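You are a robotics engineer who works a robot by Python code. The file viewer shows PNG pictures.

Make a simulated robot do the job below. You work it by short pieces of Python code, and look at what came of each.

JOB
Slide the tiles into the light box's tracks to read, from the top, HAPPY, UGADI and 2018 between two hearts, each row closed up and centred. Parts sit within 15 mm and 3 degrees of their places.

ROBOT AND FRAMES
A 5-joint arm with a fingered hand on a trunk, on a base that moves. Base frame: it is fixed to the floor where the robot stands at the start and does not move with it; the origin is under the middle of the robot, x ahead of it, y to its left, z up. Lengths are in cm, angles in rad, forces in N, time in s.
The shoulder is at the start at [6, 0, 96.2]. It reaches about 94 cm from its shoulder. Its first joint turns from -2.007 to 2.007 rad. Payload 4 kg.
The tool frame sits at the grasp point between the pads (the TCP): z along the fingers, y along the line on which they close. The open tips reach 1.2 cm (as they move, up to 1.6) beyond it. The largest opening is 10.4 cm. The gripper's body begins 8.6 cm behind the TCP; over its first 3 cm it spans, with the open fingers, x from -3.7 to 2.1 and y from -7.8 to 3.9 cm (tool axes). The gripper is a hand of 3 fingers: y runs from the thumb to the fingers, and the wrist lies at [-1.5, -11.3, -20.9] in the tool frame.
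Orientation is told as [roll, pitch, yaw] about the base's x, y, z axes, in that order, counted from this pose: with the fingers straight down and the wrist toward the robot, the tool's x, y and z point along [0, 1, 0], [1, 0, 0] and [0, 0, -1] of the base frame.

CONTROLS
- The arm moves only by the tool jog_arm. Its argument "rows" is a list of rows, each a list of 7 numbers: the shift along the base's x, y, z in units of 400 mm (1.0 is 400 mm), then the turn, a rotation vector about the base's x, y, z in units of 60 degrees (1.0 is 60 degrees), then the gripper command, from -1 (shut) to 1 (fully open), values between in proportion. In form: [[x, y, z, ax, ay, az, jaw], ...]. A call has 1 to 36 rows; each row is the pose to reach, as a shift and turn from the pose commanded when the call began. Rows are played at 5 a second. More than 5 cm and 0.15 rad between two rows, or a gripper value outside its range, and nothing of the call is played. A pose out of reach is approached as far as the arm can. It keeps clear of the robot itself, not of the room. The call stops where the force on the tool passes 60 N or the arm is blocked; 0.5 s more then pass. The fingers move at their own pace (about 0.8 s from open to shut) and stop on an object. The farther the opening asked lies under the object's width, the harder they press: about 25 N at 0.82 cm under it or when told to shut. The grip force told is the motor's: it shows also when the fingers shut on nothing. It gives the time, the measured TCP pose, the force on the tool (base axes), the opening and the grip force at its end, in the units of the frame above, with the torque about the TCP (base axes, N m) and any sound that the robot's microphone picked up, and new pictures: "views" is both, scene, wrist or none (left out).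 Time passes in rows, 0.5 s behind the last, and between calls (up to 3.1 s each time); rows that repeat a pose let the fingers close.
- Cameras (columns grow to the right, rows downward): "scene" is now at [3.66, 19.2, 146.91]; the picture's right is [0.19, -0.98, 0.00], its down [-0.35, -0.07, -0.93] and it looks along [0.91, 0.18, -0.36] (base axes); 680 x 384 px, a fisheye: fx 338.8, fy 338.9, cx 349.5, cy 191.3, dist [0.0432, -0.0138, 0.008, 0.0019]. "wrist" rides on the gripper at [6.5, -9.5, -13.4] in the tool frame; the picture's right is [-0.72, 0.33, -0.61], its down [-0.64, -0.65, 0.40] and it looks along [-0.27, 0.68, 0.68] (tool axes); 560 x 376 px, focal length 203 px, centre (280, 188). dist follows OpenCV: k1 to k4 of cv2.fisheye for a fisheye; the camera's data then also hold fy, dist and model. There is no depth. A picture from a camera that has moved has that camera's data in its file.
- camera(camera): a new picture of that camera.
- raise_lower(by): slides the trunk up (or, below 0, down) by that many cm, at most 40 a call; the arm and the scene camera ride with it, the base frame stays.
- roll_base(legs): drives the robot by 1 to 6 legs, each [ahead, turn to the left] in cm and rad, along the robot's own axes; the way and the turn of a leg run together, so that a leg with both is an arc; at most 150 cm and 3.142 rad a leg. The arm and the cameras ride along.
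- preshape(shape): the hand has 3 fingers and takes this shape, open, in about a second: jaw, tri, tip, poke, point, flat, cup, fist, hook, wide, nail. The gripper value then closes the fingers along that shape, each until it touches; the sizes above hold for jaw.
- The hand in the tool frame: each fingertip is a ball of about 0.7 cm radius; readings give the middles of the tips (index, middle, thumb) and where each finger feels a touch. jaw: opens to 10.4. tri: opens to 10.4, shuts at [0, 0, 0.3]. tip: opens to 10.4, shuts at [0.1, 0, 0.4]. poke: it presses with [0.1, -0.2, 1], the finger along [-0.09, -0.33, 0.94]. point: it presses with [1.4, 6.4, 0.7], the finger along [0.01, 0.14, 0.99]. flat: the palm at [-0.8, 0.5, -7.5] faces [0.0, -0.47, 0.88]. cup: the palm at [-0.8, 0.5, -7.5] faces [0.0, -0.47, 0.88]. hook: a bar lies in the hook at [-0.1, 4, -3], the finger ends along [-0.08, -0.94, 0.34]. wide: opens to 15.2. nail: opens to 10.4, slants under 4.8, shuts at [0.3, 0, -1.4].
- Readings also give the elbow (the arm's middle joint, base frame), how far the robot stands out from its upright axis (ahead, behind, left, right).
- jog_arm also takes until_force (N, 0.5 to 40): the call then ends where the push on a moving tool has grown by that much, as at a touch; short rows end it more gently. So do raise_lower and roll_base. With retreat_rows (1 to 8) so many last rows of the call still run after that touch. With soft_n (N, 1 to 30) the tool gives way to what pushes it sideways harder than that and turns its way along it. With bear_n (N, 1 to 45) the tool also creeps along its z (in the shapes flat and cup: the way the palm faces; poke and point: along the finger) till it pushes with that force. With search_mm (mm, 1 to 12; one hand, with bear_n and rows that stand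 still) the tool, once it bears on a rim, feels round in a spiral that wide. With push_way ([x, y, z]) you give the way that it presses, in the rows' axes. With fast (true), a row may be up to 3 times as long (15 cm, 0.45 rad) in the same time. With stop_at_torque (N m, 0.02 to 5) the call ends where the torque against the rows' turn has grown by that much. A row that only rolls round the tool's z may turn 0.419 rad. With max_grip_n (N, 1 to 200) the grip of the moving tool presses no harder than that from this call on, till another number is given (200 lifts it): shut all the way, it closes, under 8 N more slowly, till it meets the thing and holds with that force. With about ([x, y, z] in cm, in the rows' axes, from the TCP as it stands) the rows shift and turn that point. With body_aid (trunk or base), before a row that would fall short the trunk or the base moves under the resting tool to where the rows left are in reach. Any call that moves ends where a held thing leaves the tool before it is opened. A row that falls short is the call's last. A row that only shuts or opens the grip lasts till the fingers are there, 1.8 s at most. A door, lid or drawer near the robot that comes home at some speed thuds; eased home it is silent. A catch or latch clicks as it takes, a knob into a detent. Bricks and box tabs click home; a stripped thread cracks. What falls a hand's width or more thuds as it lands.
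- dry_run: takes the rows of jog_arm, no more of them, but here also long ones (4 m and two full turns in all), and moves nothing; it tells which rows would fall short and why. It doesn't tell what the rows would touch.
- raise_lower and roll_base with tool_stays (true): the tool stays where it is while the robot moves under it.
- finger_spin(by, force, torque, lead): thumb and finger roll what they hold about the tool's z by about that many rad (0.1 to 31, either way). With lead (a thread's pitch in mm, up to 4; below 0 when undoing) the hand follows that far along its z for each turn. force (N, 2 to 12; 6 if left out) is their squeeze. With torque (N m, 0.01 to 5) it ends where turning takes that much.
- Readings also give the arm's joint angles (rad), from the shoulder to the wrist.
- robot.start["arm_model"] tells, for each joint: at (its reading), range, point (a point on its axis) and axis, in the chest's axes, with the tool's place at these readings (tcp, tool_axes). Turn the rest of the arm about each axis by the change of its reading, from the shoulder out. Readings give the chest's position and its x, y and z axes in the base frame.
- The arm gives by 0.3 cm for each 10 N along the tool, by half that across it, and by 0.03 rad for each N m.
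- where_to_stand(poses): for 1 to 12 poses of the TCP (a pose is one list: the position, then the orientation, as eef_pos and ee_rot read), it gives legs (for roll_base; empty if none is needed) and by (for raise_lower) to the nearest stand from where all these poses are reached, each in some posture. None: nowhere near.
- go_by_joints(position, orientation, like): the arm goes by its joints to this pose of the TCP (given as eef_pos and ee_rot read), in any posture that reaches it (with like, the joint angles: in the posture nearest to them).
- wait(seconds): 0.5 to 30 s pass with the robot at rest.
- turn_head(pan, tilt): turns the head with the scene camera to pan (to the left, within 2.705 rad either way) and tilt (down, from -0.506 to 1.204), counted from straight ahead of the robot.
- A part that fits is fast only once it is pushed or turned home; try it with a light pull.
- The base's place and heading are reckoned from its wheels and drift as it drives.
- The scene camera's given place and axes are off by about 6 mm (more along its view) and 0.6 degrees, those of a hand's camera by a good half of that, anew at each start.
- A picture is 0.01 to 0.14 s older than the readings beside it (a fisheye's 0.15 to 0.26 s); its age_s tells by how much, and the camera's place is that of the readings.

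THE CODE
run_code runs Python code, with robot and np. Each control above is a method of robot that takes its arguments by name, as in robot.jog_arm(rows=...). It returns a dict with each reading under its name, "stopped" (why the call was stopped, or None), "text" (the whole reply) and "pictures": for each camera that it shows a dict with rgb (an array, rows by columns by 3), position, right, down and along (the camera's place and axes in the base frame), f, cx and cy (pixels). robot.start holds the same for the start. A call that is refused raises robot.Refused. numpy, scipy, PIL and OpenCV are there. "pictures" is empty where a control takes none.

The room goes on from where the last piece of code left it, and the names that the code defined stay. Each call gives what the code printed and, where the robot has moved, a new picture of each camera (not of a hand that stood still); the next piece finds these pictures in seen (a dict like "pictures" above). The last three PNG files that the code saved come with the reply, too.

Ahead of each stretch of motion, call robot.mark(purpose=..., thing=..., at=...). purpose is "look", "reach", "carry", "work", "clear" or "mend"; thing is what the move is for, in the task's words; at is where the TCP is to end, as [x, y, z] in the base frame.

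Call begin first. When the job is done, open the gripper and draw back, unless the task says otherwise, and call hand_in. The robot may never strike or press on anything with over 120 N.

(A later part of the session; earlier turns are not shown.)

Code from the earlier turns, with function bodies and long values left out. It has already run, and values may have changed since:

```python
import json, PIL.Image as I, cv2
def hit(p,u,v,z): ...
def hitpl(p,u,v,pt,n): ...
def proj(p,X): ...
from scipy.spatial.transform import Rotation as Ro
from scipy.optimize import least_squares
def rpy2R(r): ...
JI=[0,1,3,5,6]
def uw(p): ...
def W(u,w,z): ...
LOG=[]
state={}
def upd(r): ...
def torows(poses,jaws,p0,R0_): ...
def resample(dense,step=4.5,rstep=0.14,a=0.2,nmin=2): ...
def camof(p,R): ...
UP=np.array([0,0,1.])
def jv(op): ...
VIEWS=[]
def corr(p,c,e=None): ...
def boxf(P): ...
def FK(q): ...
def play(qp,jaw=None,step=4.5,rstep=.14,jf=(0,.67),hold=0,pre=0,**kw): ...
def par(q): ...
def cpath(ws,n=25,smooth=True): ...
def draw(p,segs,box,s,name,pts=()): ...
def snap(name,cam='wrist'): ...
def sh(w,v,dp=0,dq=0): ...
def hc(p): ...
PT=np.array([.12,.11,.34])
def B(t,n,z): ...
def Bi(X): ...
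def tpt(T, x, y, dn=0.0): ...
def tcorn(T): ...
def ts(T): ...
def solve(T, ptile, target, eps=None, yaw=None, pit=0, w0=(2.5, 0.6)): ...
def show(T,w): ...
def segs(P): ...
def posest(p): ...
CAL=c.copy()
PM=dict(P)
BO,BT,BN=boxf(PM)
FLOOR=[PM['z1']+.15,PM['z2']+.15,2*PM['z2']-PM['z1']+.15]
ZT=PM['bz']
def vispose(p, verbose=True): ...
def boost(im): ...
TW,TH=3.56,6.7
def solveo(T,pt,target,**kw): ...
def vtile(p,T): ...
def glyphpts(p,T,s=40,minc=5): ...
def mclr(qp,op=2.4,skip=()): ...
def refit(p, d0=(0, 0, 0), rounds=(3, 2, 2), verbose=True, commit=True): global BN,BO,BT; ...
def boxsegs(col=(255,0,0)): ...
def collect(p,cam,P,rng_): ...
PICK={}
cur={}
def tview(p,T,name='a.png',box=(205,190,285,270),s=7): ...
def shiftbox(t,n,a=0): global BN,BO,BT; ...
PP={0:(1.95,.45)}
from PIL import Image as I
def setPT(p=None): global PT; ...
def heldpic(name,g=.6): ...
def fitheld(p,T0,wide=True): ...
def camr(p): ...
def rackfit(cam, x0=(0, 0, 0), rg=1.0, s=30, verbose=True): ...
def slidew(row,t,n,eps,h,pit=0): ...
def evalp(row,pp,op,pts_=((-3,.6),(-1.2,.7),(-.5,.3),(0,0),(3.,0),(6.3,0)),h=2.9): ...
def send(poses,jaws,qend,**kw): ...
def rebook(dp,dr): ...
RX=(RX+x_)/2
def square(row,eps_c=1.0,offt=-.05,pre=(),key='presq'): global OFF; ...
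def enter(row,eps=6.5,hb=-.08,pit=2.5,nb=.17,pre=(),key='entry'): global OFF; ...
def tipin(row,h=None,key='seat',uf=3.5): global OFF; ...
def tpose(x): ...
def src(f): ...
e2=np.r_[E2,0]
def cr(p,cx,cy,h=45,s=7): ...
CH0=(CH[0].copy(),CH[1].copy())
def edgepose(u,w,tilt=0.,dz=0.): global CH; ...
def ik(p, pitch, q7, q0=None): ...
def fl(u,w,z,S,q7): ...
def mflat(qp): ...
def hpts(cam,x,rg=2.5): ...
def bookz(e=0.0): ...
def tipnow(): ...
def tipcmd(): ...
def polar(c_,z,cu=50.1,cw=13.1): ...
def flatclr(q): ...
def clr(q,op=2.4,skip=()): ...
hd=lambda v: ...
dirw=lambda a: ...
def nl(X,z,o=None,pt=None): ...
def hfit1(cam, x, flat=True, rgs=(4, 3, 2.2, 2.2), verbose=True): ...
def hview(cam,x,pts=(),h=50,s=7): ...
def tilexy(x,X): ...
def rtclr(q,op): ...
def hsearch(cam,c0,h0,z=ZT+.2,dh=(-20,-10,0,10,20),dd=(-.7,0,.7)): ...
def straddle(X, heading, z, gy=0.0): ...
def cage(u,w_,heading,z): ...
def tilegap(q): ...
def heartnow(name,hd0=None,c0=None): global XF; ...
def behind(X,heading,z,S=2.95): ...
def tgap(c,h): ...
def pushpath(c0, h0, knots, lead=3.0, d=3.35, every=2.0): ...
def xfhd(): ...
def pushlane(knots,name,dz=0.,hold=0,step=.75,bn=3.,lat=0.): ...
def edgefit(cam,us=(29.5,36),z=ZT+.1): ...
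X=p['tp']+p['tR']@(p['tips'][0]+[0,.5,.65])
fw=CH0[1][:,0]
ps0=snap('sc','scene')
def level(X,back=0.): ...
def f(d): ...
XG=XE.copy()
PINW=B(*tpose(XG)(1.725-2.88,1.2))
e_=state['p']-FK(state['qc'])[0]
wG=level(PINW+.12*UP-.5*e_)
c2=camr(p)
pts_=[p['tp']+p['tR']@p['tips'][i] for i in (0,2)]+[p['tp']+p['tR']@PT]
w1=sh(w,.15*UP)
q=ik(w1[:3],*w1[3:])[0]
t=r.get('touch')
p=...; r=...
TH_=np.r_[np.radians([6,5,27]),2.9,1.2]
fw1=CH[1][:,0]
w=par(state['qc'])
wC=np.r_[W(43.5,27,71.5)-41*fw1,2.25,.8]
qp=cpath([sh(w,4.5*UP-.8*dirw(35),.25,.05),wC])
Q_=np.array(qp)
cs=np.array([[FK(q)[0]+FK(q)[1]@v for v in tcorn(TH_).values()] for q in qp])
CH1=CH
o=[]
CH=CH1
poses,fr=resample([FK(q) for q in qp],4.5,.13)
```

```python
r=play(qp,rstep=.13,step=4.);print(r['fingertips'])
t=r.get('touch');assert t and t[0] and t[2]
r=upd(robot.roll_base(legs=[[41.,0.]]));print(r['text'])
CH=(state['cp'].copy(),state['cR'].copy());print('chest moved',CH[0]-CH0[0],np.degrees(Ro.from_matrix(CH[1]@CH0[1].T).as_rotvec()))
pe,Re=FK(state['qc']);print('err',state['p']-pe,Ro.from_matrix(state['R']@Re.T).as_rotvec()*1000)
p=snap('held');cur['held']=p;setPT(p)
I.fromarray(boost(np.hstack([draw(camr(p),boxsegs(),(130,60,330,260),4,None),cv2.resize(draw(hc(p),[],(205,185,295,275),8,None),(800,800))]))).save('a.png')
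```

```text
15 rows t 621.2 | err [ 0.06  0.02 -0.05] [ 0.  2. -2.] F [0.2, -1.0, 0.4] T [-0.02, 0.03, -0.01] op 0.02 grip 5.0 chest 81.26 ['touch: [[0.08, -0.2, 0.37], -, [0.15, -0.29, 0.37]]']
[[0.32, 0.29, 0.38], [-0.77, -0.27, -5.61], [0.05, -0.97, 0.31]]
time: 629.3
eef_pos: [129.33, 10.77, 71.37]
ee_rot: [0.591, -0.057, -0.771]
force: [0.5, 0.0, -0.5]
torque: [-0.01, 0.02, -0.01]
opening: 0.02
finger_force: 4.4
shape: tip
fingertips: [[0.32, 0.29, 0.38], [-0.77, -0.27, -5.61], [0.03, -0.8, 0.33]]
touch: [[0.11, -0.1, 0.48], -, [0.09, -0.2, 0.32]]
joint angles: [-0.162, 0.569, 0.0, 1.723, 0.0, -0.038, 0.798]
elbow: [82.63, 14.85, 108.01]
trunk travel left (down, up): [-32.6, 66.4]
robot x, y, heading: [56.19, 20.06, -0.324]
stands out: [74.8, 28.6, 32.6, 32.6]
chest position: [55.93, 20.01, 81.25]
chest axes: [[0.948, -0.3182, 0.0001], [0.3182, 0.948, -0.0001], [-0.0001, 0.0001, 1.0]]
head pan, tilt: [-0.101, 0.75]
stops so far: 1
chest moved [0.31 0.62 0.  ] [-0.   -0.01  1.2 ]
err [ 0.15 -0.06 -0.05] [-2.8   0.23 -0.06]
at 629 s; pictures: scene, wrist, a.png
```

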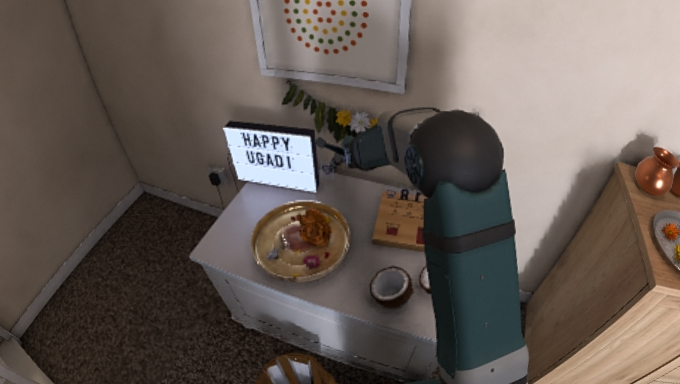

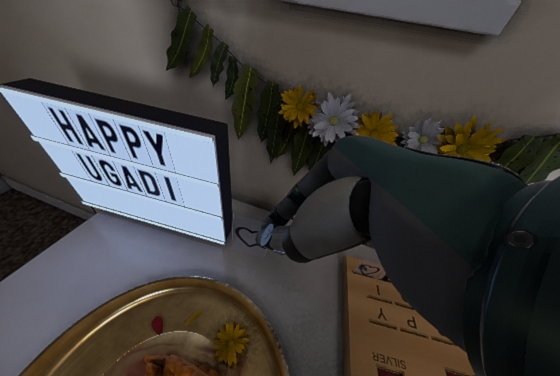

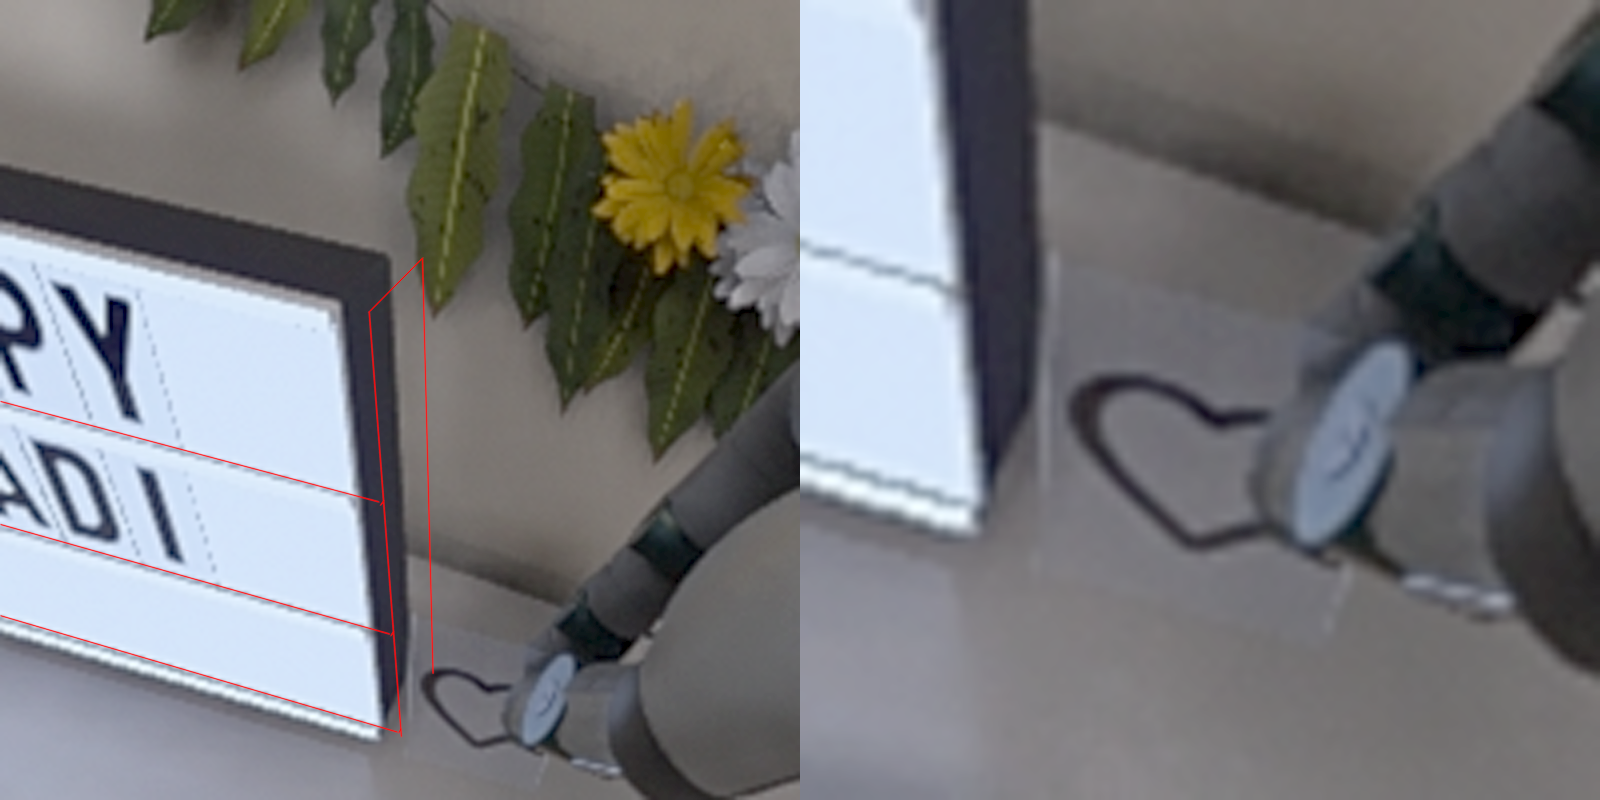

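```python
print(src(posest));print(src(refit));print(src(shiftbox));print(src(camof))
ps1=snap('sc','scene')
g0=ps0['rgb'].astype(np.float32).mean(2);g1=ps1['rgb'].astype(np.float32).mean(2)
pts0=cv2.goodFeaturesToTrack(g0,900,.004,6).reshape(-1,2)
nx,st,er=cv2.calcOpticalFlowPyrLK(g0.astype(np.uint8),g1.astype(np.uint8),pts0,None,winSize=(15,15),maxLevel=2)
A_=[];B_=[]
for a,b,s_,e_ in zip(pts0,nx,st[:,0],er[:,0]):
    if not s_ or e_>6:continue
    u,v=a
    if 200<u<350 and 195<v<285:X=hit(ps0,u,v,ZT+1.5)
    elif u<190 and v>215 or (520<u<600 and v>310 and 0):X=hit(ps0,u,v,0.)
    elif 245<u<400 and v<95:X=hitpl(ps0,u,v,W(50,45.8,0),e2)
    elif 220<u<305 and 125<v<180:X=hitpl(ps0,u,v,BO,BN)
    else:continue
    A_.append(X);B_.append(b)
A_=np.array(A_);B_=np.array(B_);piv=CH0[0]*[1,1,0]
Gf=lambda x,X:(X-piv)@Ro.from_rotvec(x[2]*UP).as_matrix().T+piv+np.r_[x[:2],0]
o=least_squares(lambda x:(proj(ps1,Gf(x,A_))-B_).ravel()/.3,np.zeros(3),loss='cauchy');print(len(A_),o.x[:2],np.degrees(o.x[2]),np.median(np.abs(o.fun))*.3)
xG=o.x;d=Gf(xG,BO)-BO;print('box end seems moved t %.2f n %.2f'%(d@BT,d@BN))
```

```text
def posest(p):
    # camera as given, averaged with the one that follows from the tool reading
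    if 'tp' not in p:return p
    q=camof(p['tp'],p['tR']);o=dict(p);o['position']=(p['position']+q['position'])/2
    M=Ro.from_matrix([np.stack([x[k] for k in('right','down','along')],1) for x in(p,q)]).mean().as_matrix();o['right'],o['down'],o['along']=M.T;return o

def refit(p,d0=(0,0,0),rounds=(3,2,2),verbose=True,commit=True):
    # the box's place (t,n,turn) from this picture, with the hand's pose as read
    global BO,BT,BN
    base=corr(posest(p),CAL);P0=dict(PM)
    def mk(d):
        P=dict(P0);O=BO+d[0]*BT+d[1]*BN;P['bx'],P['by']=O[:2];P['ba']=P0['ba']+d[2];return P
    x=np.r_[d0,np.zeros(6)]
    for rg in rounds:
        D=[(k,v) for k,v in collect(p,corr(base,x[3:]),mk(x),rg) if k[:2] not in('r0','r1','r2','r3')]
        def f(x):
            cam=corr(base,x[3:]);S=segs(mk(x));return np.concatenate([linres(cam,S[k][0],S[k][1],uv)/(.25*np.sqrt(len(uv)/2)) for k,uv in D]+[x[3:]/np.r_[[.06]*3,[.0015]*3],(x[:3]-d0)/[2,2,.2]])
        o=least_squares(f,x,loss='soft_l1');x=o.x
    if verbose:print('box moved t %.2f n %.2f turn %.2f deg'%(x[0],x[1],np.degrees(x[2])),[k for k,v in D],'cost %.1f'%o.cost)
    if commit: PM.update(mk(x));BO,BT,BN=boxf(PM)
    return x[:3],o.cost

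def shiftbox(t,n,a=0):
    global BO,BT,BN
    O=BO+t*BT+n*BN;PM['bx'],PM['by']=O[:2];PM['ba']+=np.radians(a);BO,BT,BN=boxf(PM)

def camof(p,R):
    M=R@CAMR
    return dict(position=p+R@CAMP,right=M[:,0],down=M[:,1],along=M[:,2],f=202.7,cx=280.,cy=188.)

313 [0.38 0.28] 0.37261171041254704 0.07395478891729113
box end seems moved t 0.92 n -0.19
at 629 s; pictures: none, as the robot has not moved
```

```python
GR=Ro.from_rotvec(-xG[2]*UP).as_matrix();Gt=piv-GR@(piv+np.r_[xG[:2],0])   # reading -> my frame
def upd(r):
    state['r']=r
    state['p']=GR@np.array(r['eef_pos'])+Gt;state['R']=GR@rpy2R(r['ee_rot'])
    state['q']=np.array(r['joint angles'])[JI]
    state['cp']=GR@np.array(r['chest position'])+Gt;state['cR']=GR@np.array(r['chest axes']).T
    LOG.append({k:v for k,v in r.items() if k not in('pictures','text')})
    return r
def torows(poses,jaws,p0,R0_):
    rows=[]
    for (p,R),j in zip(poses,jaws):
        rows.append([float(x) for x in np.r_[GR.T@(p-p0)/40,GR.T@Ro.from_matrix(R@R0_.T).as_rotvec()/np.radians(60),j]])
    return rows
def snap(name,cam='wrist'):
    r=robot.camera(camera=cam);p=dict(r['pictures'][cam]);p['name']=name
    p['position']=GR@np.array(p['position'])+Gt
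    for k in('right','down','along'):p[k]=GR@np.array(p[k])
    p['tp']=state['p'].copy();p['tR']=state['R'].copy();p['q']=state['q'].copy();p['qc']=state['qc'].copy();p['tips']=np.array(state['r']['fingertips']);VIEWS.append(p);return p
def mark(purpose,thing,at):robot.mark(purpose=purpose,thing=thing,at=[float(x) for x in GR.T@(np.array(at[:3])-Gt)])
upd(state['r']);LOG.pop()
# the chest leans a little with the arm: take its lean from before the drive
yaw_=Ro.from_matrix(state['cR']@CH0[1].T).as_rotvec()[2];CH=(state['cp'].copy(),Ro.from_rotvec(yaw_*UP).as_matrix()@CH0[1]);print(CH[0]-CH0[0],np.degrees(yaw_))
pe,Re=FK(state['qc']);print('err',state['p']-pe,Ro.from_matrix(state['R']@Re.T).as_rotvec()*1000)
p=snap('held');cur['held']=p;setPT(p);refit(p,commit=False);x,_=rackfit(camr(p),RX);print(RX)
T=fitheld(p,TH_);vispose(p);tview(p,T);cur['T']=T
print({i:ik(PICK[2,i][1][:3],*PICK[2,i][1][3:])[0][2].round(2) for i in range(6)})
```

```text
[-0.07  0.34  0.  ] 0.8268812595121892
err [ 0.14 -0.06 -0.04] [-2.81  0.15 -0.06]
box moved t 0.05 n 0.05 turn -0.02 deg ['rail0', 'rail1', 'rail2', 'toplip', 'topb', 'back', 'face0', 'left0', 'face1', 'left1', 'face2', 'left2', 'bot'] cost 8.2
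rack at t 0.98 n -1.80 turn 7.14 deg, 3 labels, rms 0.00
[ 1.12 -1.81  0.13]
fit 48.8 ax 9.6 az 2.2 phi 28.3 a 2.96 b 0.94 {'L': 11.2, 'To': 9.9, 'Bo': 10.9, 'R': 0.9}
vision-cmd (t,n,z) [-0.02  0.21  0.07] rot [-2.  0. -0.] edges 13 cost 8.5
{0: np.float64(0.86), 1: np.float64(0.81), 2: np.float64(0.64), 3: np.float64(0.68), 4: np.float64(0.35), 5: np.float64(0.35)}
at 629 s; pictures: a.png
```

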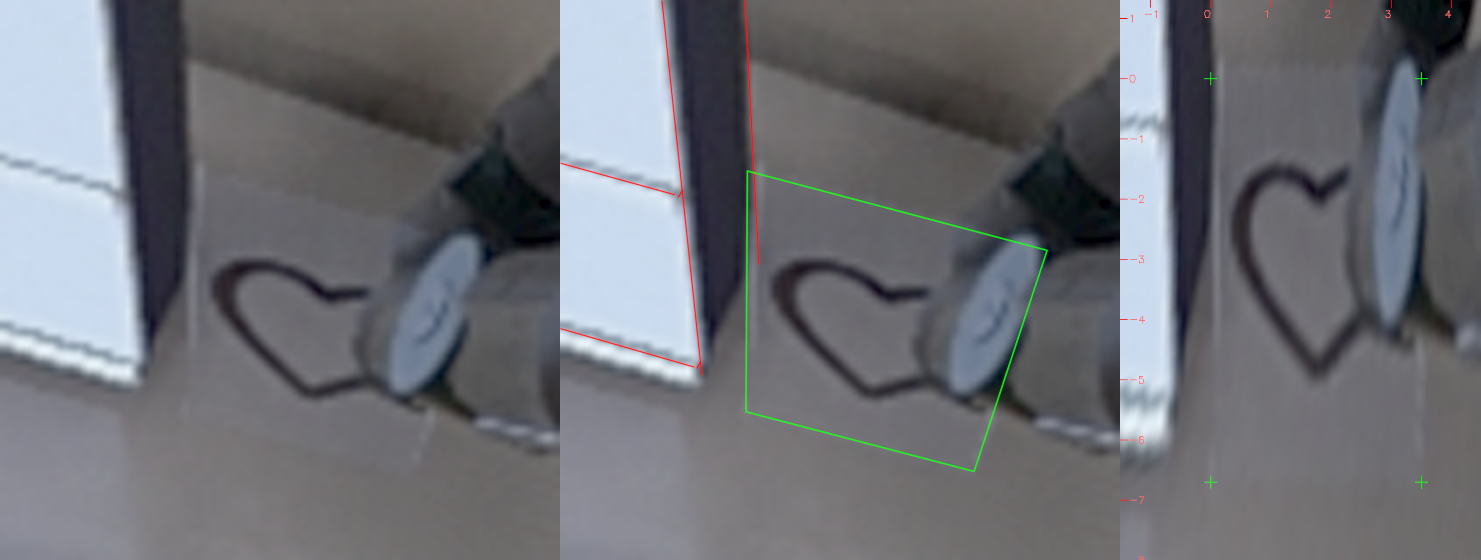

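```python
ins=[i for i,v in enumerate(VIEWS) if v['name']=='in'];print(ins)
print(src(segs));print({k:round(float(v),3) for k,v in PM.items()})
def zoomat(p,X,h=22,s=16):
    u,v=proj(p['cam'],X)[0].astype(int);im=cv2.resize(p['rgb'][v-h:v+h,u-h:u+h],None,fx=s,fy=s,interpolation=cv2.INTER_LANCZOS4).astype(float)
    return np.clip((im/255)**2.2*300,0,255).astype(np.uint8)
a=zoomat(VIEWS[171],B(1.2,-.1,FLOOR[2]+6.));b=zoomat(VIEWS[ins[-2]],B(1.2,-.1,FLOOR[1]+6.))
I.fromarray(np.hstack([a,b])).save('a.png')
a=zoomat(VIEWS[171],B(1.2,-.1,FLOOR[2]+1.));b=zoomat(VIEWS[ins[-2]],B(1.2,-.1,FLOOR[1]+1.))
I.fromarray(np.hstack([a,b])).save('b.png')
```

```text
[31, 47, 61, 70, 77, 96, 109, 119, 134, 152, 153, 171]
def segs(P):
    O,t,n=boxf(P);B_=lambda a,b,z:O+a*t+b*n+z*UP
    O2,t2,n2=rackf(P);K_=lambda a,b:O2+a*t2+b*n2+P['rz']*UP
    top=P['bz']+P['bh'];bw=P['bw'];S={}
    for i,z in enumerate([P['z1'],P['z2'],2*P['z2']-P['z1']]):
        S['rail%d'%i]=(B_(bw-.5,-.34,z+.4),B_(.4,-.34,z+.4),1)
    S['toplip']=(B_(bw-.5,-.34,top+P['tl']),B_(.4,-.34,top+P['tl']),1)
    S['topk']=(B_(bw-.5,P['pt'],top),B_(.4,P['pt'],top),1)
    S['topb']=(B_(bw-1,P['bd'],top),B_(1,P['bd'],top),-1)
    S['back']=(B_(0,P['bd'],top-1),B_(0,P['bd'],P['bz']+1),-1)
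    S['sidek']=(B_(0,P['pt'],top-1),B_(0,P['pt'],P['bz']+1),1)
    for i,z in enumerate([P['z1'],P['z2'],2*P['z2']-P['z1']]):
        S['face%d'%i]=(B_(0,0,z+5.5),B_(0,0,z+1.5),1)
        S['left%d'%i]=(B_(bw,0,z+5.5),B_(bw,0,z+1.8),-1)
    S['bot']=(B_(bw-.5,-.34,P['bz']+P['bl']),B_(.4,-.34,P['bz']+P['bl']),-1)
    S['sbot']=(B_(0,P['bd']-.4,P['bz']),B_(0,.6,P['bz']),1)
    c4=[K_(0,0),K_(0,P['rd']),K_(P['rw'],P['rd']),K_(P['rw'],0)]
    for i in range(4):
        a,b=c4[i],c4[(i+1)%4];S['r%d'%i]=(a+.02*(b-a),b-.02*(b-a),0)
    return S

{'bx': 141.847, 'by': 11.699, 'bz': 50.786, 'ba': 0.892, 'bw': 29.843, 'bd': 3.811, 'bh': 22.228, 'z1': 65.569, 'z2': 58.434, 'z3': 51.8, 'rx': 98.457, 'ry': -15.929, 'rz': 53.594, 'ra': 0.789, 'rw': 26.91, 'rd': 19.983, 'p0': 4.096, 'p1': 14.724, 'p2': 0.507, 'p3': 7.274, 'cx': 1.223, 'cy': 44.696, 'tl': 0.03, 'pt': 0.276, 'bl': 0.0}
at 629 s; pictures: a.png, b.png
```

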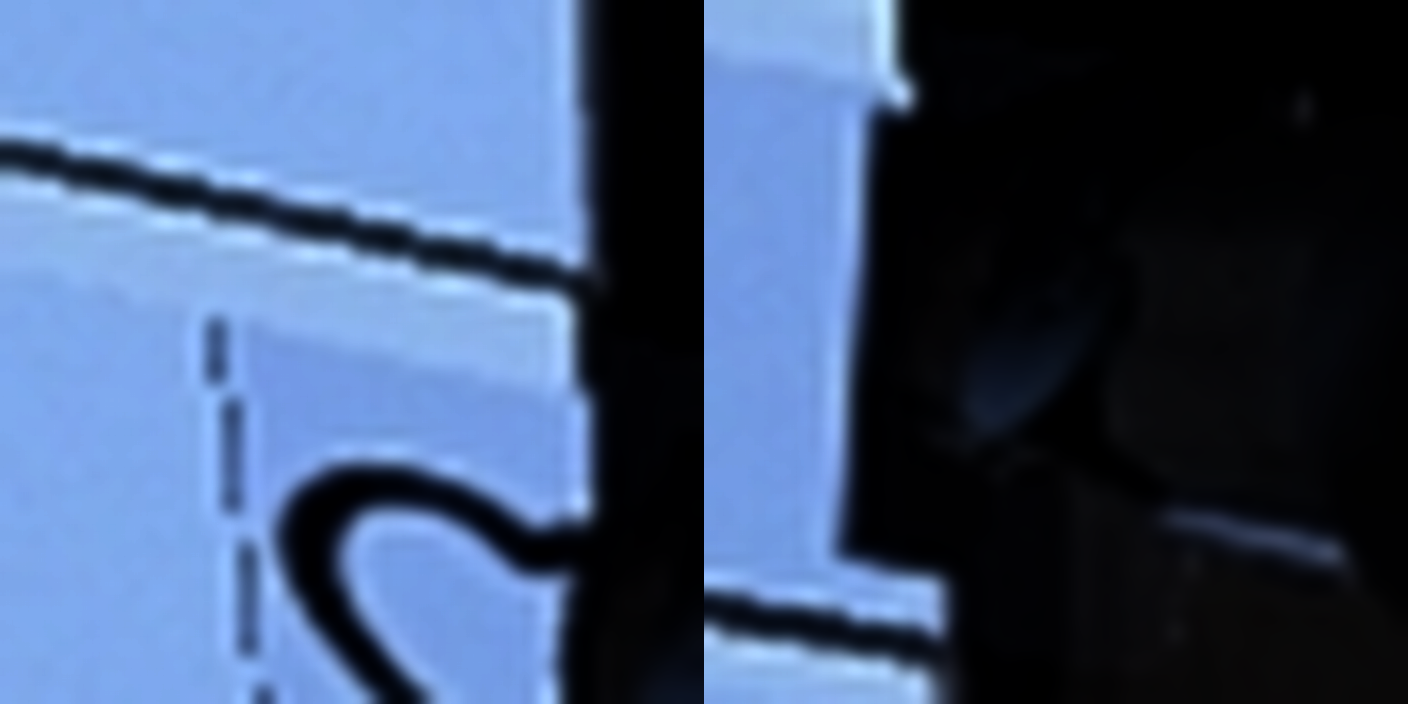

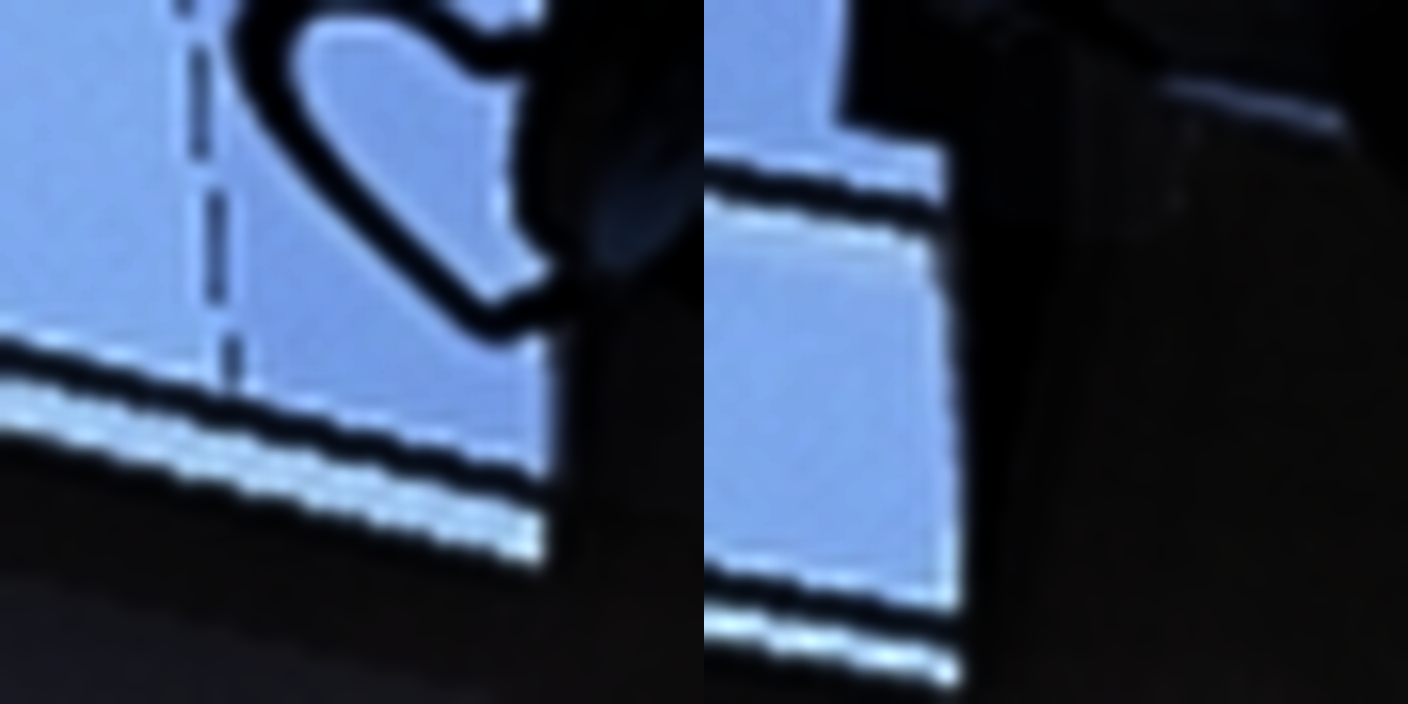

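```python
def relpose(p):
    # pinch in the box's frame as that picture saw it
    global BO,BT,BN
    keep=dict(PM);best=None
    for dt in np.arange(-1.,3.1,.5):
        for dn in (-.4,.2,.8,1.4):
            for da in (0,.04):
                PM.update(keep);BO,BT,BN=boxf(PM)
                try:
                    d,c=refit(p,d0=(dt,dn,da),rounds=(3,2),verbose=False,commit=True);n_=sum(len(v) for k,v in collect(p,corr(posest(p),CAL),PM,1.5) if k[:2] not in('r0','r1','r2','r3'))
                except Exception:continue
                if best is None or n_-c>best[0]:best=(n_-c,dict(PM))
    PM.update(best[1]);BO,BT,BN=boxf(PM);q=dict(p);ptk=PT.copy();setPT(q);vispose(q,False)
    out=(Bi(q['vp']+q['vR']@PT),Bi(q['vp']+q['vR']@q['tips'][0]),Bi(q['vp']+q['vR']@q['tips'][2]),q,(BO.copy(),BT.copy(),BN.copy()))
    PM.update(keep);BO,BT,BN=boxf(PM);globals()['PT']=ptk;return out
import time;t0=time.time();REL={}
for i in (171,153,134,119):
    REL[i]=o=relpose(VIEWS[i]);print(i,'pinch',o[0],'index',o[1],'thumb',o[2],'%.0fs'%(time.time()-t0))
    if time.time()-t0>40:break
```

```text
171 pinch [-0.88 -0.01 57.  ] index [-0.97  0.51 56.89] thumb [-0.86 -0.6  56.97] 27s
153 pinch [-0.81 -0.05 63.99] index [-0.89  0.49 63.84] thumb [-0.78 -0.67 64.  ] 49s
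at 629 s; pictures: none, as the robot has not moved
```

```python
setPT(cur['held']);T=cur['T'].copy();OFF=.1*BN
for ph in (26,28.3,31,34):
    T2=T.copy();T2[2]=np.radians(ph);w=solveo(T2,tpt(T2,0,TH),(.46,.17,FLOOR[2]),eps=6.5,pit=2.5);show(T2,w)
    cur['T']=T2;w=slidew(2,-.92,-.03,2.4,.05);show(T2,w);print('   ',w[3:],clr(ik(w[:3],*w[3:])[0],.2))
cur['T']=T
# push orientations for the bottom row with the better plate and idol models
out=[]
for S_ in np.arange(2.2,2.9,.06):
    for q7 in np.arange(-1.3,-.3,.08):
        o=evalp(2,(S_,q7),9.6,pts_=((-3,.6),(-1.2,.4),(0,0),(2.5,0),(4.8,0)),h=3.0)
        if o is None:continue
        c_,G=o;m=min(c_.values());out.append((round(G[2][1]),round(S_,2),round(q7,2),m,c_['box'],c_['idol'],G[2][0].round(2),G[2][3].round(2)))
for x in sorted([x for x in out if min(x[3][0],9)>=.7],key=lambda x:-x[0])[:14]:print(x)
```

```text
q [-0.17  1.12  1.1   0.09  0.82] e 0.01 eps,yaw,pit [6.5 3.6 2.5] pinch [-3.12  0.01 56.83] TL [-0.29 -0.21 58.1 ] BL [ 0.46  0.08 51.45] BR [-3.01  0.3  51.06]
q [-0.2   1.18  0.93  0.27  0.76] e 0.01 eps,yaw,pit [2.4 7.3 0. ] pinch [-0.91 -0.12 57.22] TL [ 1.98 -0.5  58.28] BL [ 2.26 -0.5  51.59] BR [-1.21 -0.05 51.45]
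    [2.39 0.76] {'box': (0.5, 'thumb'), 'wall': (3.8, 'palm'), 'idol': (9.3, 'p3'), 'plate': (6.5, 't1'), 'table': (5.5, 'thumb'), 'coco': (21.1, 'fore')}
q [-0.17  1.12  1.13  0.05  0.87] e 0.01 eps,yaw,pit [6.5 1.4 2.5] pinch [-3.13 -0.1  56.83] TL [-0.29 -0.21 58.1 ] BL [ 0.46  0.08 51.45] BR [-3.01  0.16 51.05]
q [-0.2   1.17  0.97  0.23  0.81] e 0.01 eps,yaw,pit [2.4 5.  0. ] pinch [-0.91 -0.12 57.22] TL [ 1.99 -0.38 58.28] BL [ 2.27 -0.38 51.59] BR [-1.21 -0.07 51.45]
    [2.37 0.81] {'box': (0.4, 'thumb'), 'wall': (3.9, 'palm'), 'idol': (8.9, 'p3'), 'plate': (6.5, 't1'), 'table': (5.5, 'thumb'), 'coco': (20.9, 'fore')}
q [-0.17  1.11  1.17  0.    0.93] e 0.01 eps,yaw,pit [ 6.5 -1.   2.5] pinch [-3.13 -0.22 56.82] TL [-0.29 -0.21 58.1 ] BL [ 0.46  0.08 51.45] BR [-3.01  0.02 51.05]
q [-0.2   1.16  1.    0.19  0.87] e 0.01 eps,yaw,pit [2.4 2.5 0. ] pinch [-0.91 -0.12 57.22] TL [ 2.   -0.25 58.29] BL [ 2.28 -0.25 51.59] BR [-1.21 -0.1  51.45]
    [2.35 0.87] {'box': (0.4, 'thumb'), 'wall': (4.1, 'palm'), 'idol': (8.4, 'p3'), 'plate': (6.4, 't1'), 'table': (5.5, 'thumb'), 'coco': (20.6, 'fore')}
q [-0.17  1.1   1.2  -0.05  1.  ] e 0.01 eps,yaw,pit [ 6.5 -3.4  2.5] pinch [-3.12 -0.35 56.82] TL [-0.29 -0.21 58.1 ] BL [ 0.46  0.08 51.45] BR [-3.01 -0.13 51.04]
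q [-0.19  1.15  1.04  0.13  0.94] e 0.01 eps,yaw,pit [ 2.4 -0.1  0. ] pinch [-0.91 -0.12 57.22] TL [ 2.01 -0.12 58.29] BL [ 2.29 -0.12 51.59] BR [-1.21 -0.12 51.45]
    [2.33 0.94] {'box': (0.4, 'thumb'), 'wall': (4.4, 'palm'), 'idol': (7.9, 'p3'), 'plate': (6.4, 't1'), 'table': (5.5, 'thumb'), 'coco': (20.1, 'fore')}
(68, np.float64(2.44), np.float64(-1.3), (1.5, 'cam'), (1.6, 'mid'), (1.5, 'cam'), array([0.46, 0.79]), array([ 0.46,  0.79, -0.29]))
(66, np.float64(2.44), np.float64(-1.22), (1.1, 'cam'), (1.5, 'mid'), (1.1, 'cam'), array([0.42, 0.8 ]), array([ 0.42,  0.8 , -0.3 ]))
(65, np.float64(2.5), np.float64(-1.3), (1.3, 'mid'), (1.3, 'mid'), (2.7, 'cam'), array([0.45, 0.77]), array([ 0.45,  0.77, -0.35]))
(64, np.float64(2.44), np.float64(-1.14), (0.7, 'cam'), (1.5, 'i2'), (0.7, 'cam'), array([0.38, 0.82]), array([ 0.38,  0.82, -0.3 ]))
(63, np.float64(2.5), np.float64(-1.22), (1.3, 'mid'), (1.3, 'mid'), (2.3, 'cam'), array([0.41, 0.79]), array([ 0.41,  0.79, -0.35]))
(61, np.float64(2.5), np.float64(-1.14), (1.2, 'mid'), (1.2, 'mid'), (2.0, 'cam'), array([0.37, 0.8 ]), array([ 0.37,  0.8 , -0.36]))
(59, np.float64(2.5), np.float64(-1.06), (1.1, 'mid'), (1.1, 'mid'), (1.7, 'cam'), array([0.33, 0.82]), array([ 0.33,  0.82, -0.37]))
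(59, np.float64(2.56), np.float64(-1.22), (1.0, 'mid'), (1.0, 'mid'), (3.5, 'cam'), array([0.4 , 0.77]), array([ 0.4 ,  0.77, -0.4 ]))
(57, np.float64(2.56), np.float64(-1.14), (0.9, 'mid'), (0.9, 'mid'), (3.2, 'cam'), array([0.36, 0.78]), array([ 0.36,  0.78, -0.41]))
(56, np.float64(2.5), np.float64(-0.98), (1.0, 'i2'), (1.0, 'i2'), (1.5, 'cam'), array([0.3 , 0.83]), array([ 0.3 ,  0.83, -0.37]))
(54, np.float64(2.5), np.float64(-0.9), (0.9, 'i2'), (0.9, 'i2'), (1.5, 'cam'), array([0.26, 0.84]), array([ 0.26,  0.84, -0.39]))
(54, np.float64(2.56), np.float64(-1.06), (0.8, 'mid'), (0.8, 'mid'), (3.0, 'cam'), array([0.32, 0.8 ]), array([ 0.32,  0.8 , -0.42]))
(52, np.float64(2.5), np.float64(-0.82), (0.8, 'i2'), (0.8, 'i2'), (1.5, 'cam'), array([0.22, 0.84]), array([ 0.22,  0.84, -0.4 ]))
(51, np.float64(2.56), np.float64(-0.98), (0.8, 'i2'), (0.8, 'i2'), (2.8, 'cam'), array([0.28, 0.81]), array([ 0.28,  0.81, -0.42]))
at 629 s; pictures: none, as the robot has not moved
```

```python
PP[2]=(2.48,-1.08)
T=cur['T'];wP=solve(T,tpt(T,0,TH),(-1.1,1.2,FLOOR[2]+2.3),yaw=-8.5)
qp=cpath([np.r_[wP[:3]-2.*BT-1.2*BN+4.5*UP,wP[3]+.02,wP[4]-.1],wP]);c_=mclr(qp,.2);print(c_)
cs=np.array([[FK(q)[0]+FK(q)[1]@v for v in tcorn(T).values()] for q in qp]).reshape(-1,3);print('max t %.2f lowest %.1f'%(Bi(cs)[:,0].max(),cs[:,2].min()))
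assert min(v[0] for v in c_.values())>1 and Bi(cs)[:,0].max()<-.8
mark('carry','heart tile',B(-.9,-.1,FLOOR[2]+5.5))
r=play(qp,step=3.,max_grip_n=4)
p=heldpic('presq',.8)
cur['T']=T=fitheld(p,T);cur['G']=glyphpts(p,T);vtile(p,T);tview(p,T);print(p['tips'])
```

```text
{'box': (4.4, 'thumb'), 'wall': (2.6, 'i3'), 'idol': (9.2, 'p3'), 'plate': (8.0, 't1'), 'table': (6.9, 'thumb'), 'coco': (19.4, 'fore')}
max t -1.10 lowest 52.9
8 rows t 631.3 | err [ 0.15 -0.17  0.04] [ 0.  3. -0.] F [0.3, 0.9, -0.1] T [0.04, 0.0, 0.03] op 0.02 grip 4.4 chest 81.25 ['touch: [[0.07, -0.06, 0.39], -, [0.01, -0.28, 0.42]]']
box moved t -0.10 n -0.05 turn 0.02 deg ['rail0', 'rail1', 'rail2', 'back', 'face0', 'face1', 'face2', 'bot'] cost 3.8
vision-cmd (t,n,z) [-0.06  0.25 -0.02] rot [ 2.  2. -0.] edges 8 cost 3.8
fit 45.2 ax 10.3 az 3.6 phi 27.2 a 3.06 b 0.99 {'L': 9.3, 'To': 9.9, 'Bo': 10.6, 'R': 0.2}
seen: eps,yaw,pit [14.9 -7.4 -0.9] pinch [-5.37  1.1  58.59] {'TL': array([-2.69,  1.51, 60.32]), 'BL': array([-0.97,  1.4 , 53.84]), 'BR': array([-4.33,  0.96, 52.96]), 'TR': array([-6.05,  1.06, 59.43])}
[[ 0.15  0.44  0.34]
 [-0.96 -0.3  -5.57]
 [ 0.03 -0.8   0.33]]
at 631 s; pictures: scene, wrist, a.png
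```

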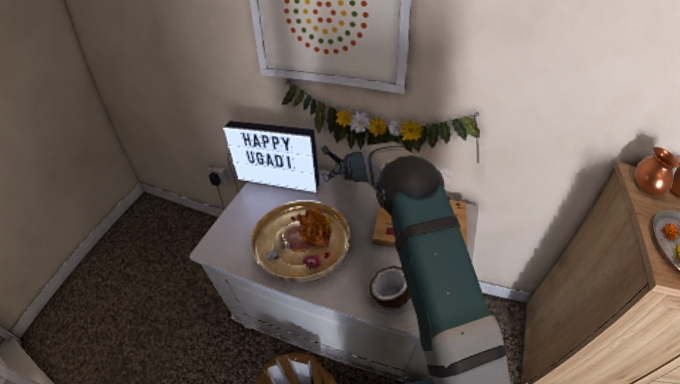

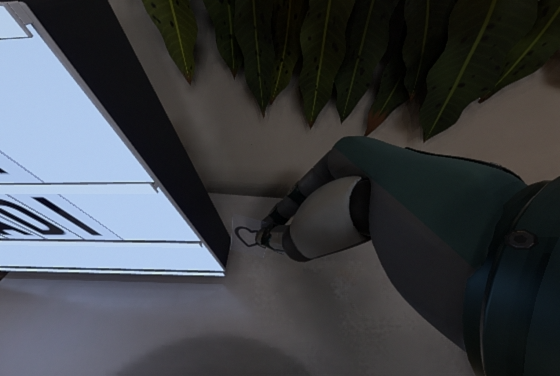

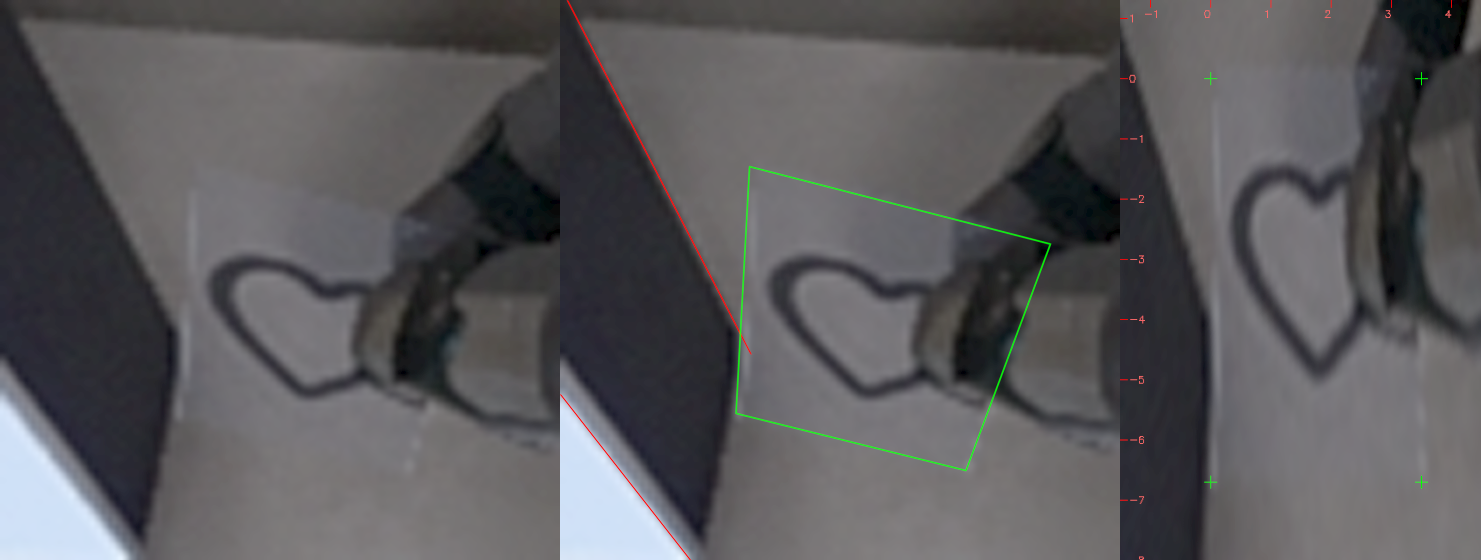

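```python
square(2,eps_c=4.3)
```

```text
q [-0.16  1.09  1.13  0.09  1.07] e 0.01 eps,yaw,pit [ 4.3 -5.9 -2.1] pinch [-3.41  1.08 59.33] TL [-0.45  1.43 60.53] BL [ 0.05  1.18 53.85] BR [-3.42  0.82 53.61]
expect ax 10.3 az 3.6 phi 34.3 a 3.06 b 0.99
11 {'box': (2.5, 'thumb'), 'wall': (2.8, 'i3'), 'idol': (6.5, 'p3'), 'plate': (5.7, 't1'), 'table': (5.9, 'thumb'), 'coco': (17.6, 'wr')}
11 rows t 633.8 | err [ 0.07 -0.23 -0.05] [ 3.  1. -2.] F [0.0, 0.7, 0.1] T [-0.04, -0.03, -0.02] op 0.02 grip 3.6 chest 81.25 ['touch: [[0.13, -0.09, 0.42], -, [0.07, -0.13, 0.38]]']
box moved t -0.04 n -0.07 turn -0.14 deg ['rail0', 'rail1', 'rail2', 'back', 'face0', 'face1', 'bot'] cost 2.7
vision-cmd (t,n,z) [-0.18  0.2  -0.04] rot [ 3.  2. -3.] edges 7 cost 2.8
fit 45.5 ax 9.2 az 3.0 phi 31.7 a 3.12 b 0.99 {'L': 6.0, 'To': 10.0, 'Bo': 10.5, 'R': 2.0}
glyph ax 10.1 az 4.0 phi 31.0 a 3.09 b 1.04 n 206 of 602 mad 0.20
seen: eps,yaw,pit [ 9.6 -2.7  2.2] pinch [-4.18 -0.84 57.47] {'TL': array([-1.29, -0.73, 58.99]), 'BL': array([-0.17, -0.48, 52.39]), 'BR': array([-3.61, -0.64, 51.8 ]), 'TR': array([-4.73, -0.9 , 58.4 ])}
at 634 s; pictures: scene, wrist, a.png
```

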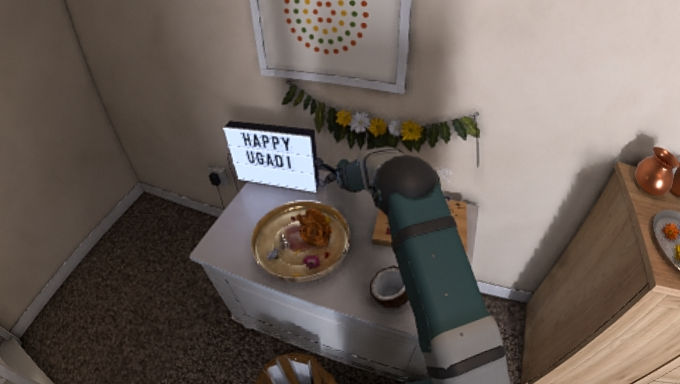

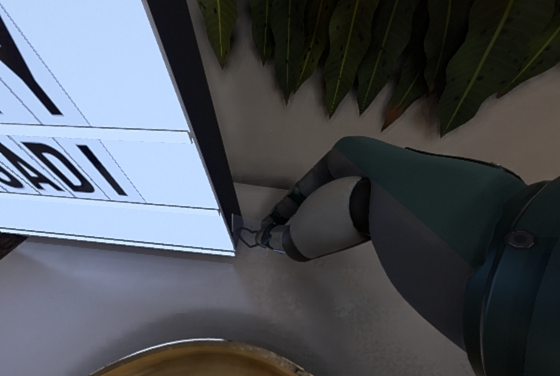

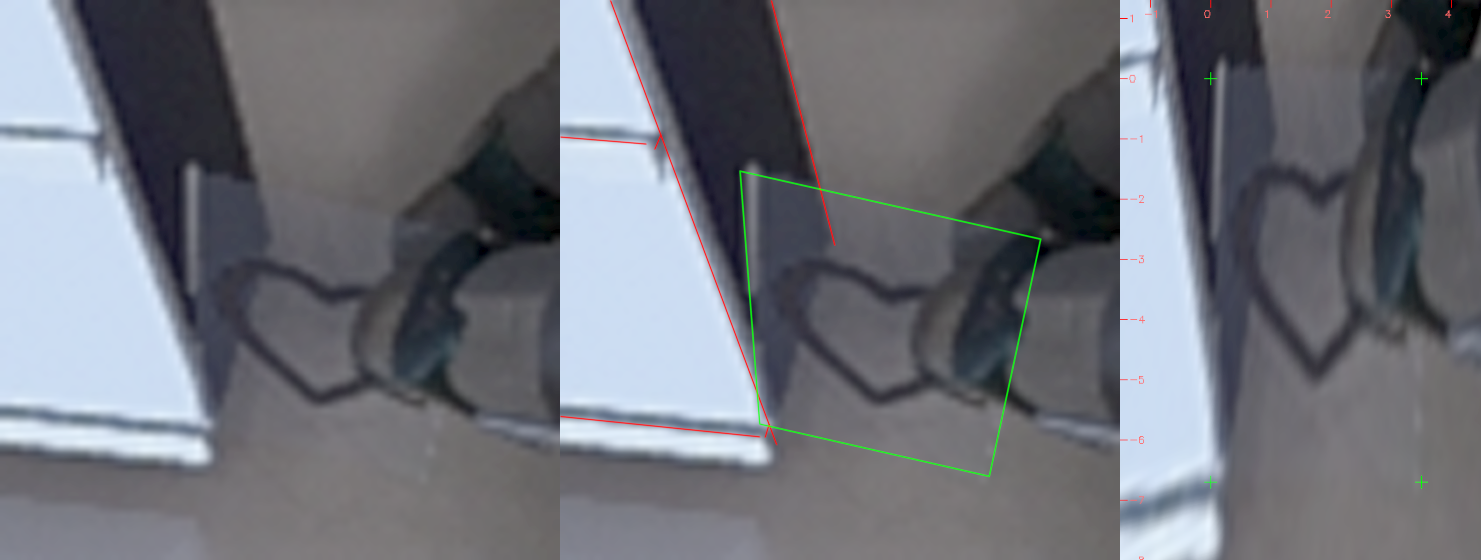

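```python
dp=-.12*BT+.12*BN;rebook(dp,[0,0,0]);cur['entry']['off']=cur['entry']['off']-dp
cur['T'][3]-=.05
enter(2,hb=-.05)
```

```text
left [ 0.    0.01 -0.  ] [-0.93  0.16 -1.17]
q [-0.17  1.1   1.19 -0.03  0.92] e 0.01 eps,yaw,pit [6.5 0.2 2.5] pinch [-3.21 -0.15 56.69] TL [-0.29 -0.21 58.04] BL [ 0.47  0.08 51.39] BR [-3.01  0.1  50.99]
8 rows t 635.8 | err [0.09 0.   0.03] [-4. -1.  7.] F [0.5, -0.4, -1.2] T [0.01, -0.02, -0.03] op 0.02 grip 3.3 chest 81.25 ['touch: [[0.03, -0.14, 0.38], -, [0.07, -0.24, 0.41]]']
box moved t 0.12 n 0.10 turn 0.03 deg ['rail0', 'rail1', 'rail2', 'back', 'face0', 'face1', 'bot'] cost 3.2
vision-cmd (t,n,z) [-0.02  0.08 -0.03] rot [-3. -1.  5.] edges 7 cost 3.6
fit 32.5 ax 10.7 az 4.1 phi 30.5 a 3.03 b 1.05 {'L': 1.0, 'To': 8.2, 'Bo': 8.3, 'R': 2.0}
glyph ax 10.6 az 4.7 phi 30.3 a 3.07 b 1.05 n 188 of 602 mad 0.17
free seen: eps,yaw,pit [6.4 0.5 2.6] pinch [-3.28 -0.11 56.66] {'TL': array([-0.35, -0.18, 58.01]), 'BL': array([ 0.39,  0.12, 51.36]), 'BR': array([-3.08,  0.15, 50.97]), 'TR': array([-3.83, -0.15, 57.62])}
seen: eps,yaw,pit [7.4 1.8 2.3] pinch [-3.28 -0.11 56.66] {'TL': array([-0.39, -0.25, 58.09]), 'BL': array([ 0.47,  0.02, 51.45]), 'BR': array([-3.  ,  0.13, 51.  ]), 'TR': array([-3.86, -0.14, 57.64])}
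bottom edge over floor at the mouth -0.06 (free -0.14)
at 636 s; pictures: scene, wrist, a.png, b.png
```

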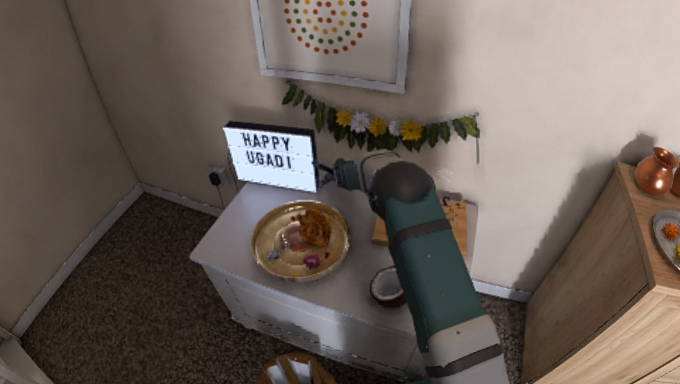

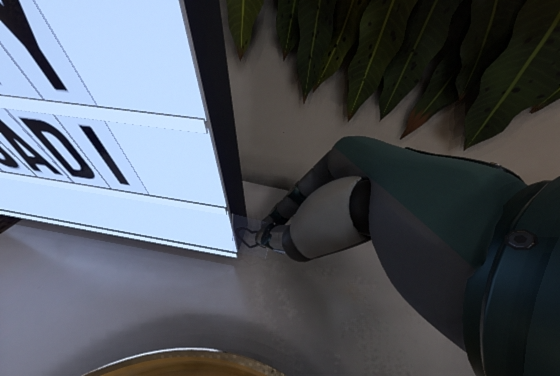

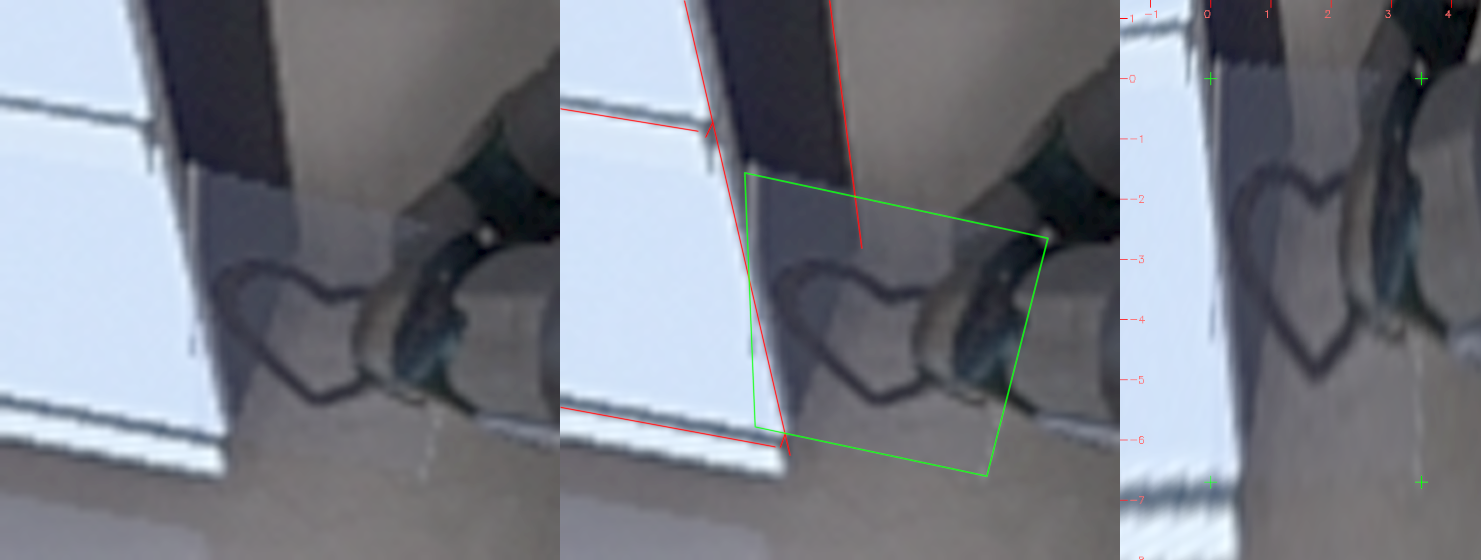

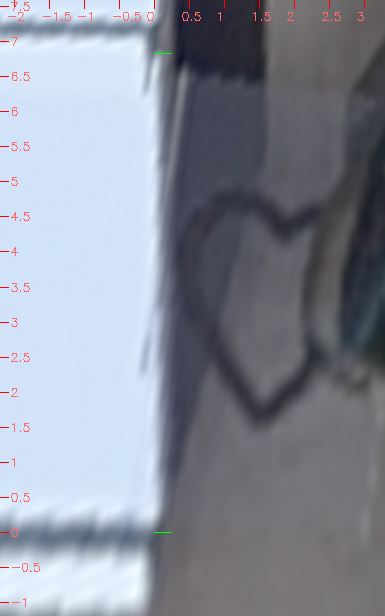

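```python
tipin(2)
```

```text
q [-0.17  1.11  1.14  0.05  0.93] e 0.01 eps,yaw,pit [ 5.3 -0.1  0.3] pinch [-3.25 -0.02 56.73] TL [-0.29 -0.02 58.02] BL [ 0.33  0.01 51.35] BR [-3.16  0.01 51.03]
q [-0.18  1.13  1.08  0.12  0.88] e 0.01 eps,yaw,pit [2.8 2.3 0. ] pinch [-2.44 -0.01 56.93] TL [ 0.56 -0.14 58.09] BL [ 0.89 -0.14 51.4 ] BR [-2.61  0.01 51.22]
5 rows t 637.2 | err [-0.07  0.13  0.02] [ 2. -5. -0.] F [-0.1, -0.4, 1.8] T [0.0, 0.02, 0.05] op 0.02 grip 4.0 chest 81.25 ['touch: [[0.09, -0.08, 0.4], -, [0.07, -0.2, 0.36]]']
box moved t 0.08 n -0.05 turn -0.02 deg ['rail0', 'rail1', 'rail2', 'back', 'face0', 'face1', 'bot'] cost 4.0
vision-cmd (t,n,z) [ 0.03 -0.02 -0.06] rot [ 2. -5.  0.] edges 7 cost 4.1
fit 45.6 ax 8.7 az 2.1 phi 30.5 a 2.98 b 0.97 {'L': 10.0, 'To': 8.7, 'Bo': 7.9, 'R': 2.0}
glyph ax 10.6 az 4.0 phi 31.2 a 3.06 b 1.13 n 205 of 602 mad 0.19
free seen: eps,yaw,pit [3.1 2.4 0.1] pinch [-2.45 -0.01 56.87] {'TL': array([ 0.55, -0.14, 58.05]), 'BL': array([ 0.91, -0.12, 51.35]), 'BR': array([-2.58,  0.02, 51.17]), 'TR': array([-2.94,  0.01, 57.86])}
seen: eps,yaw,pit [3.5 2.2 0.4] pinch [-2.45 -0.01 56.87] {'TL': array([ 0.5 , -0.13, 58.1 ]), 'BL': array([ 0.91, -0.08, 51.41]), 'BR': array([-2.58,  0.06, 51.2 ]), 'TR': array([-2.99,  0.  , 57.89])}
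bottom edge over floor at the mouth -0.09 (free -0.14)
at 637 s; pictures: scene, wrist, a.png, b.png
```

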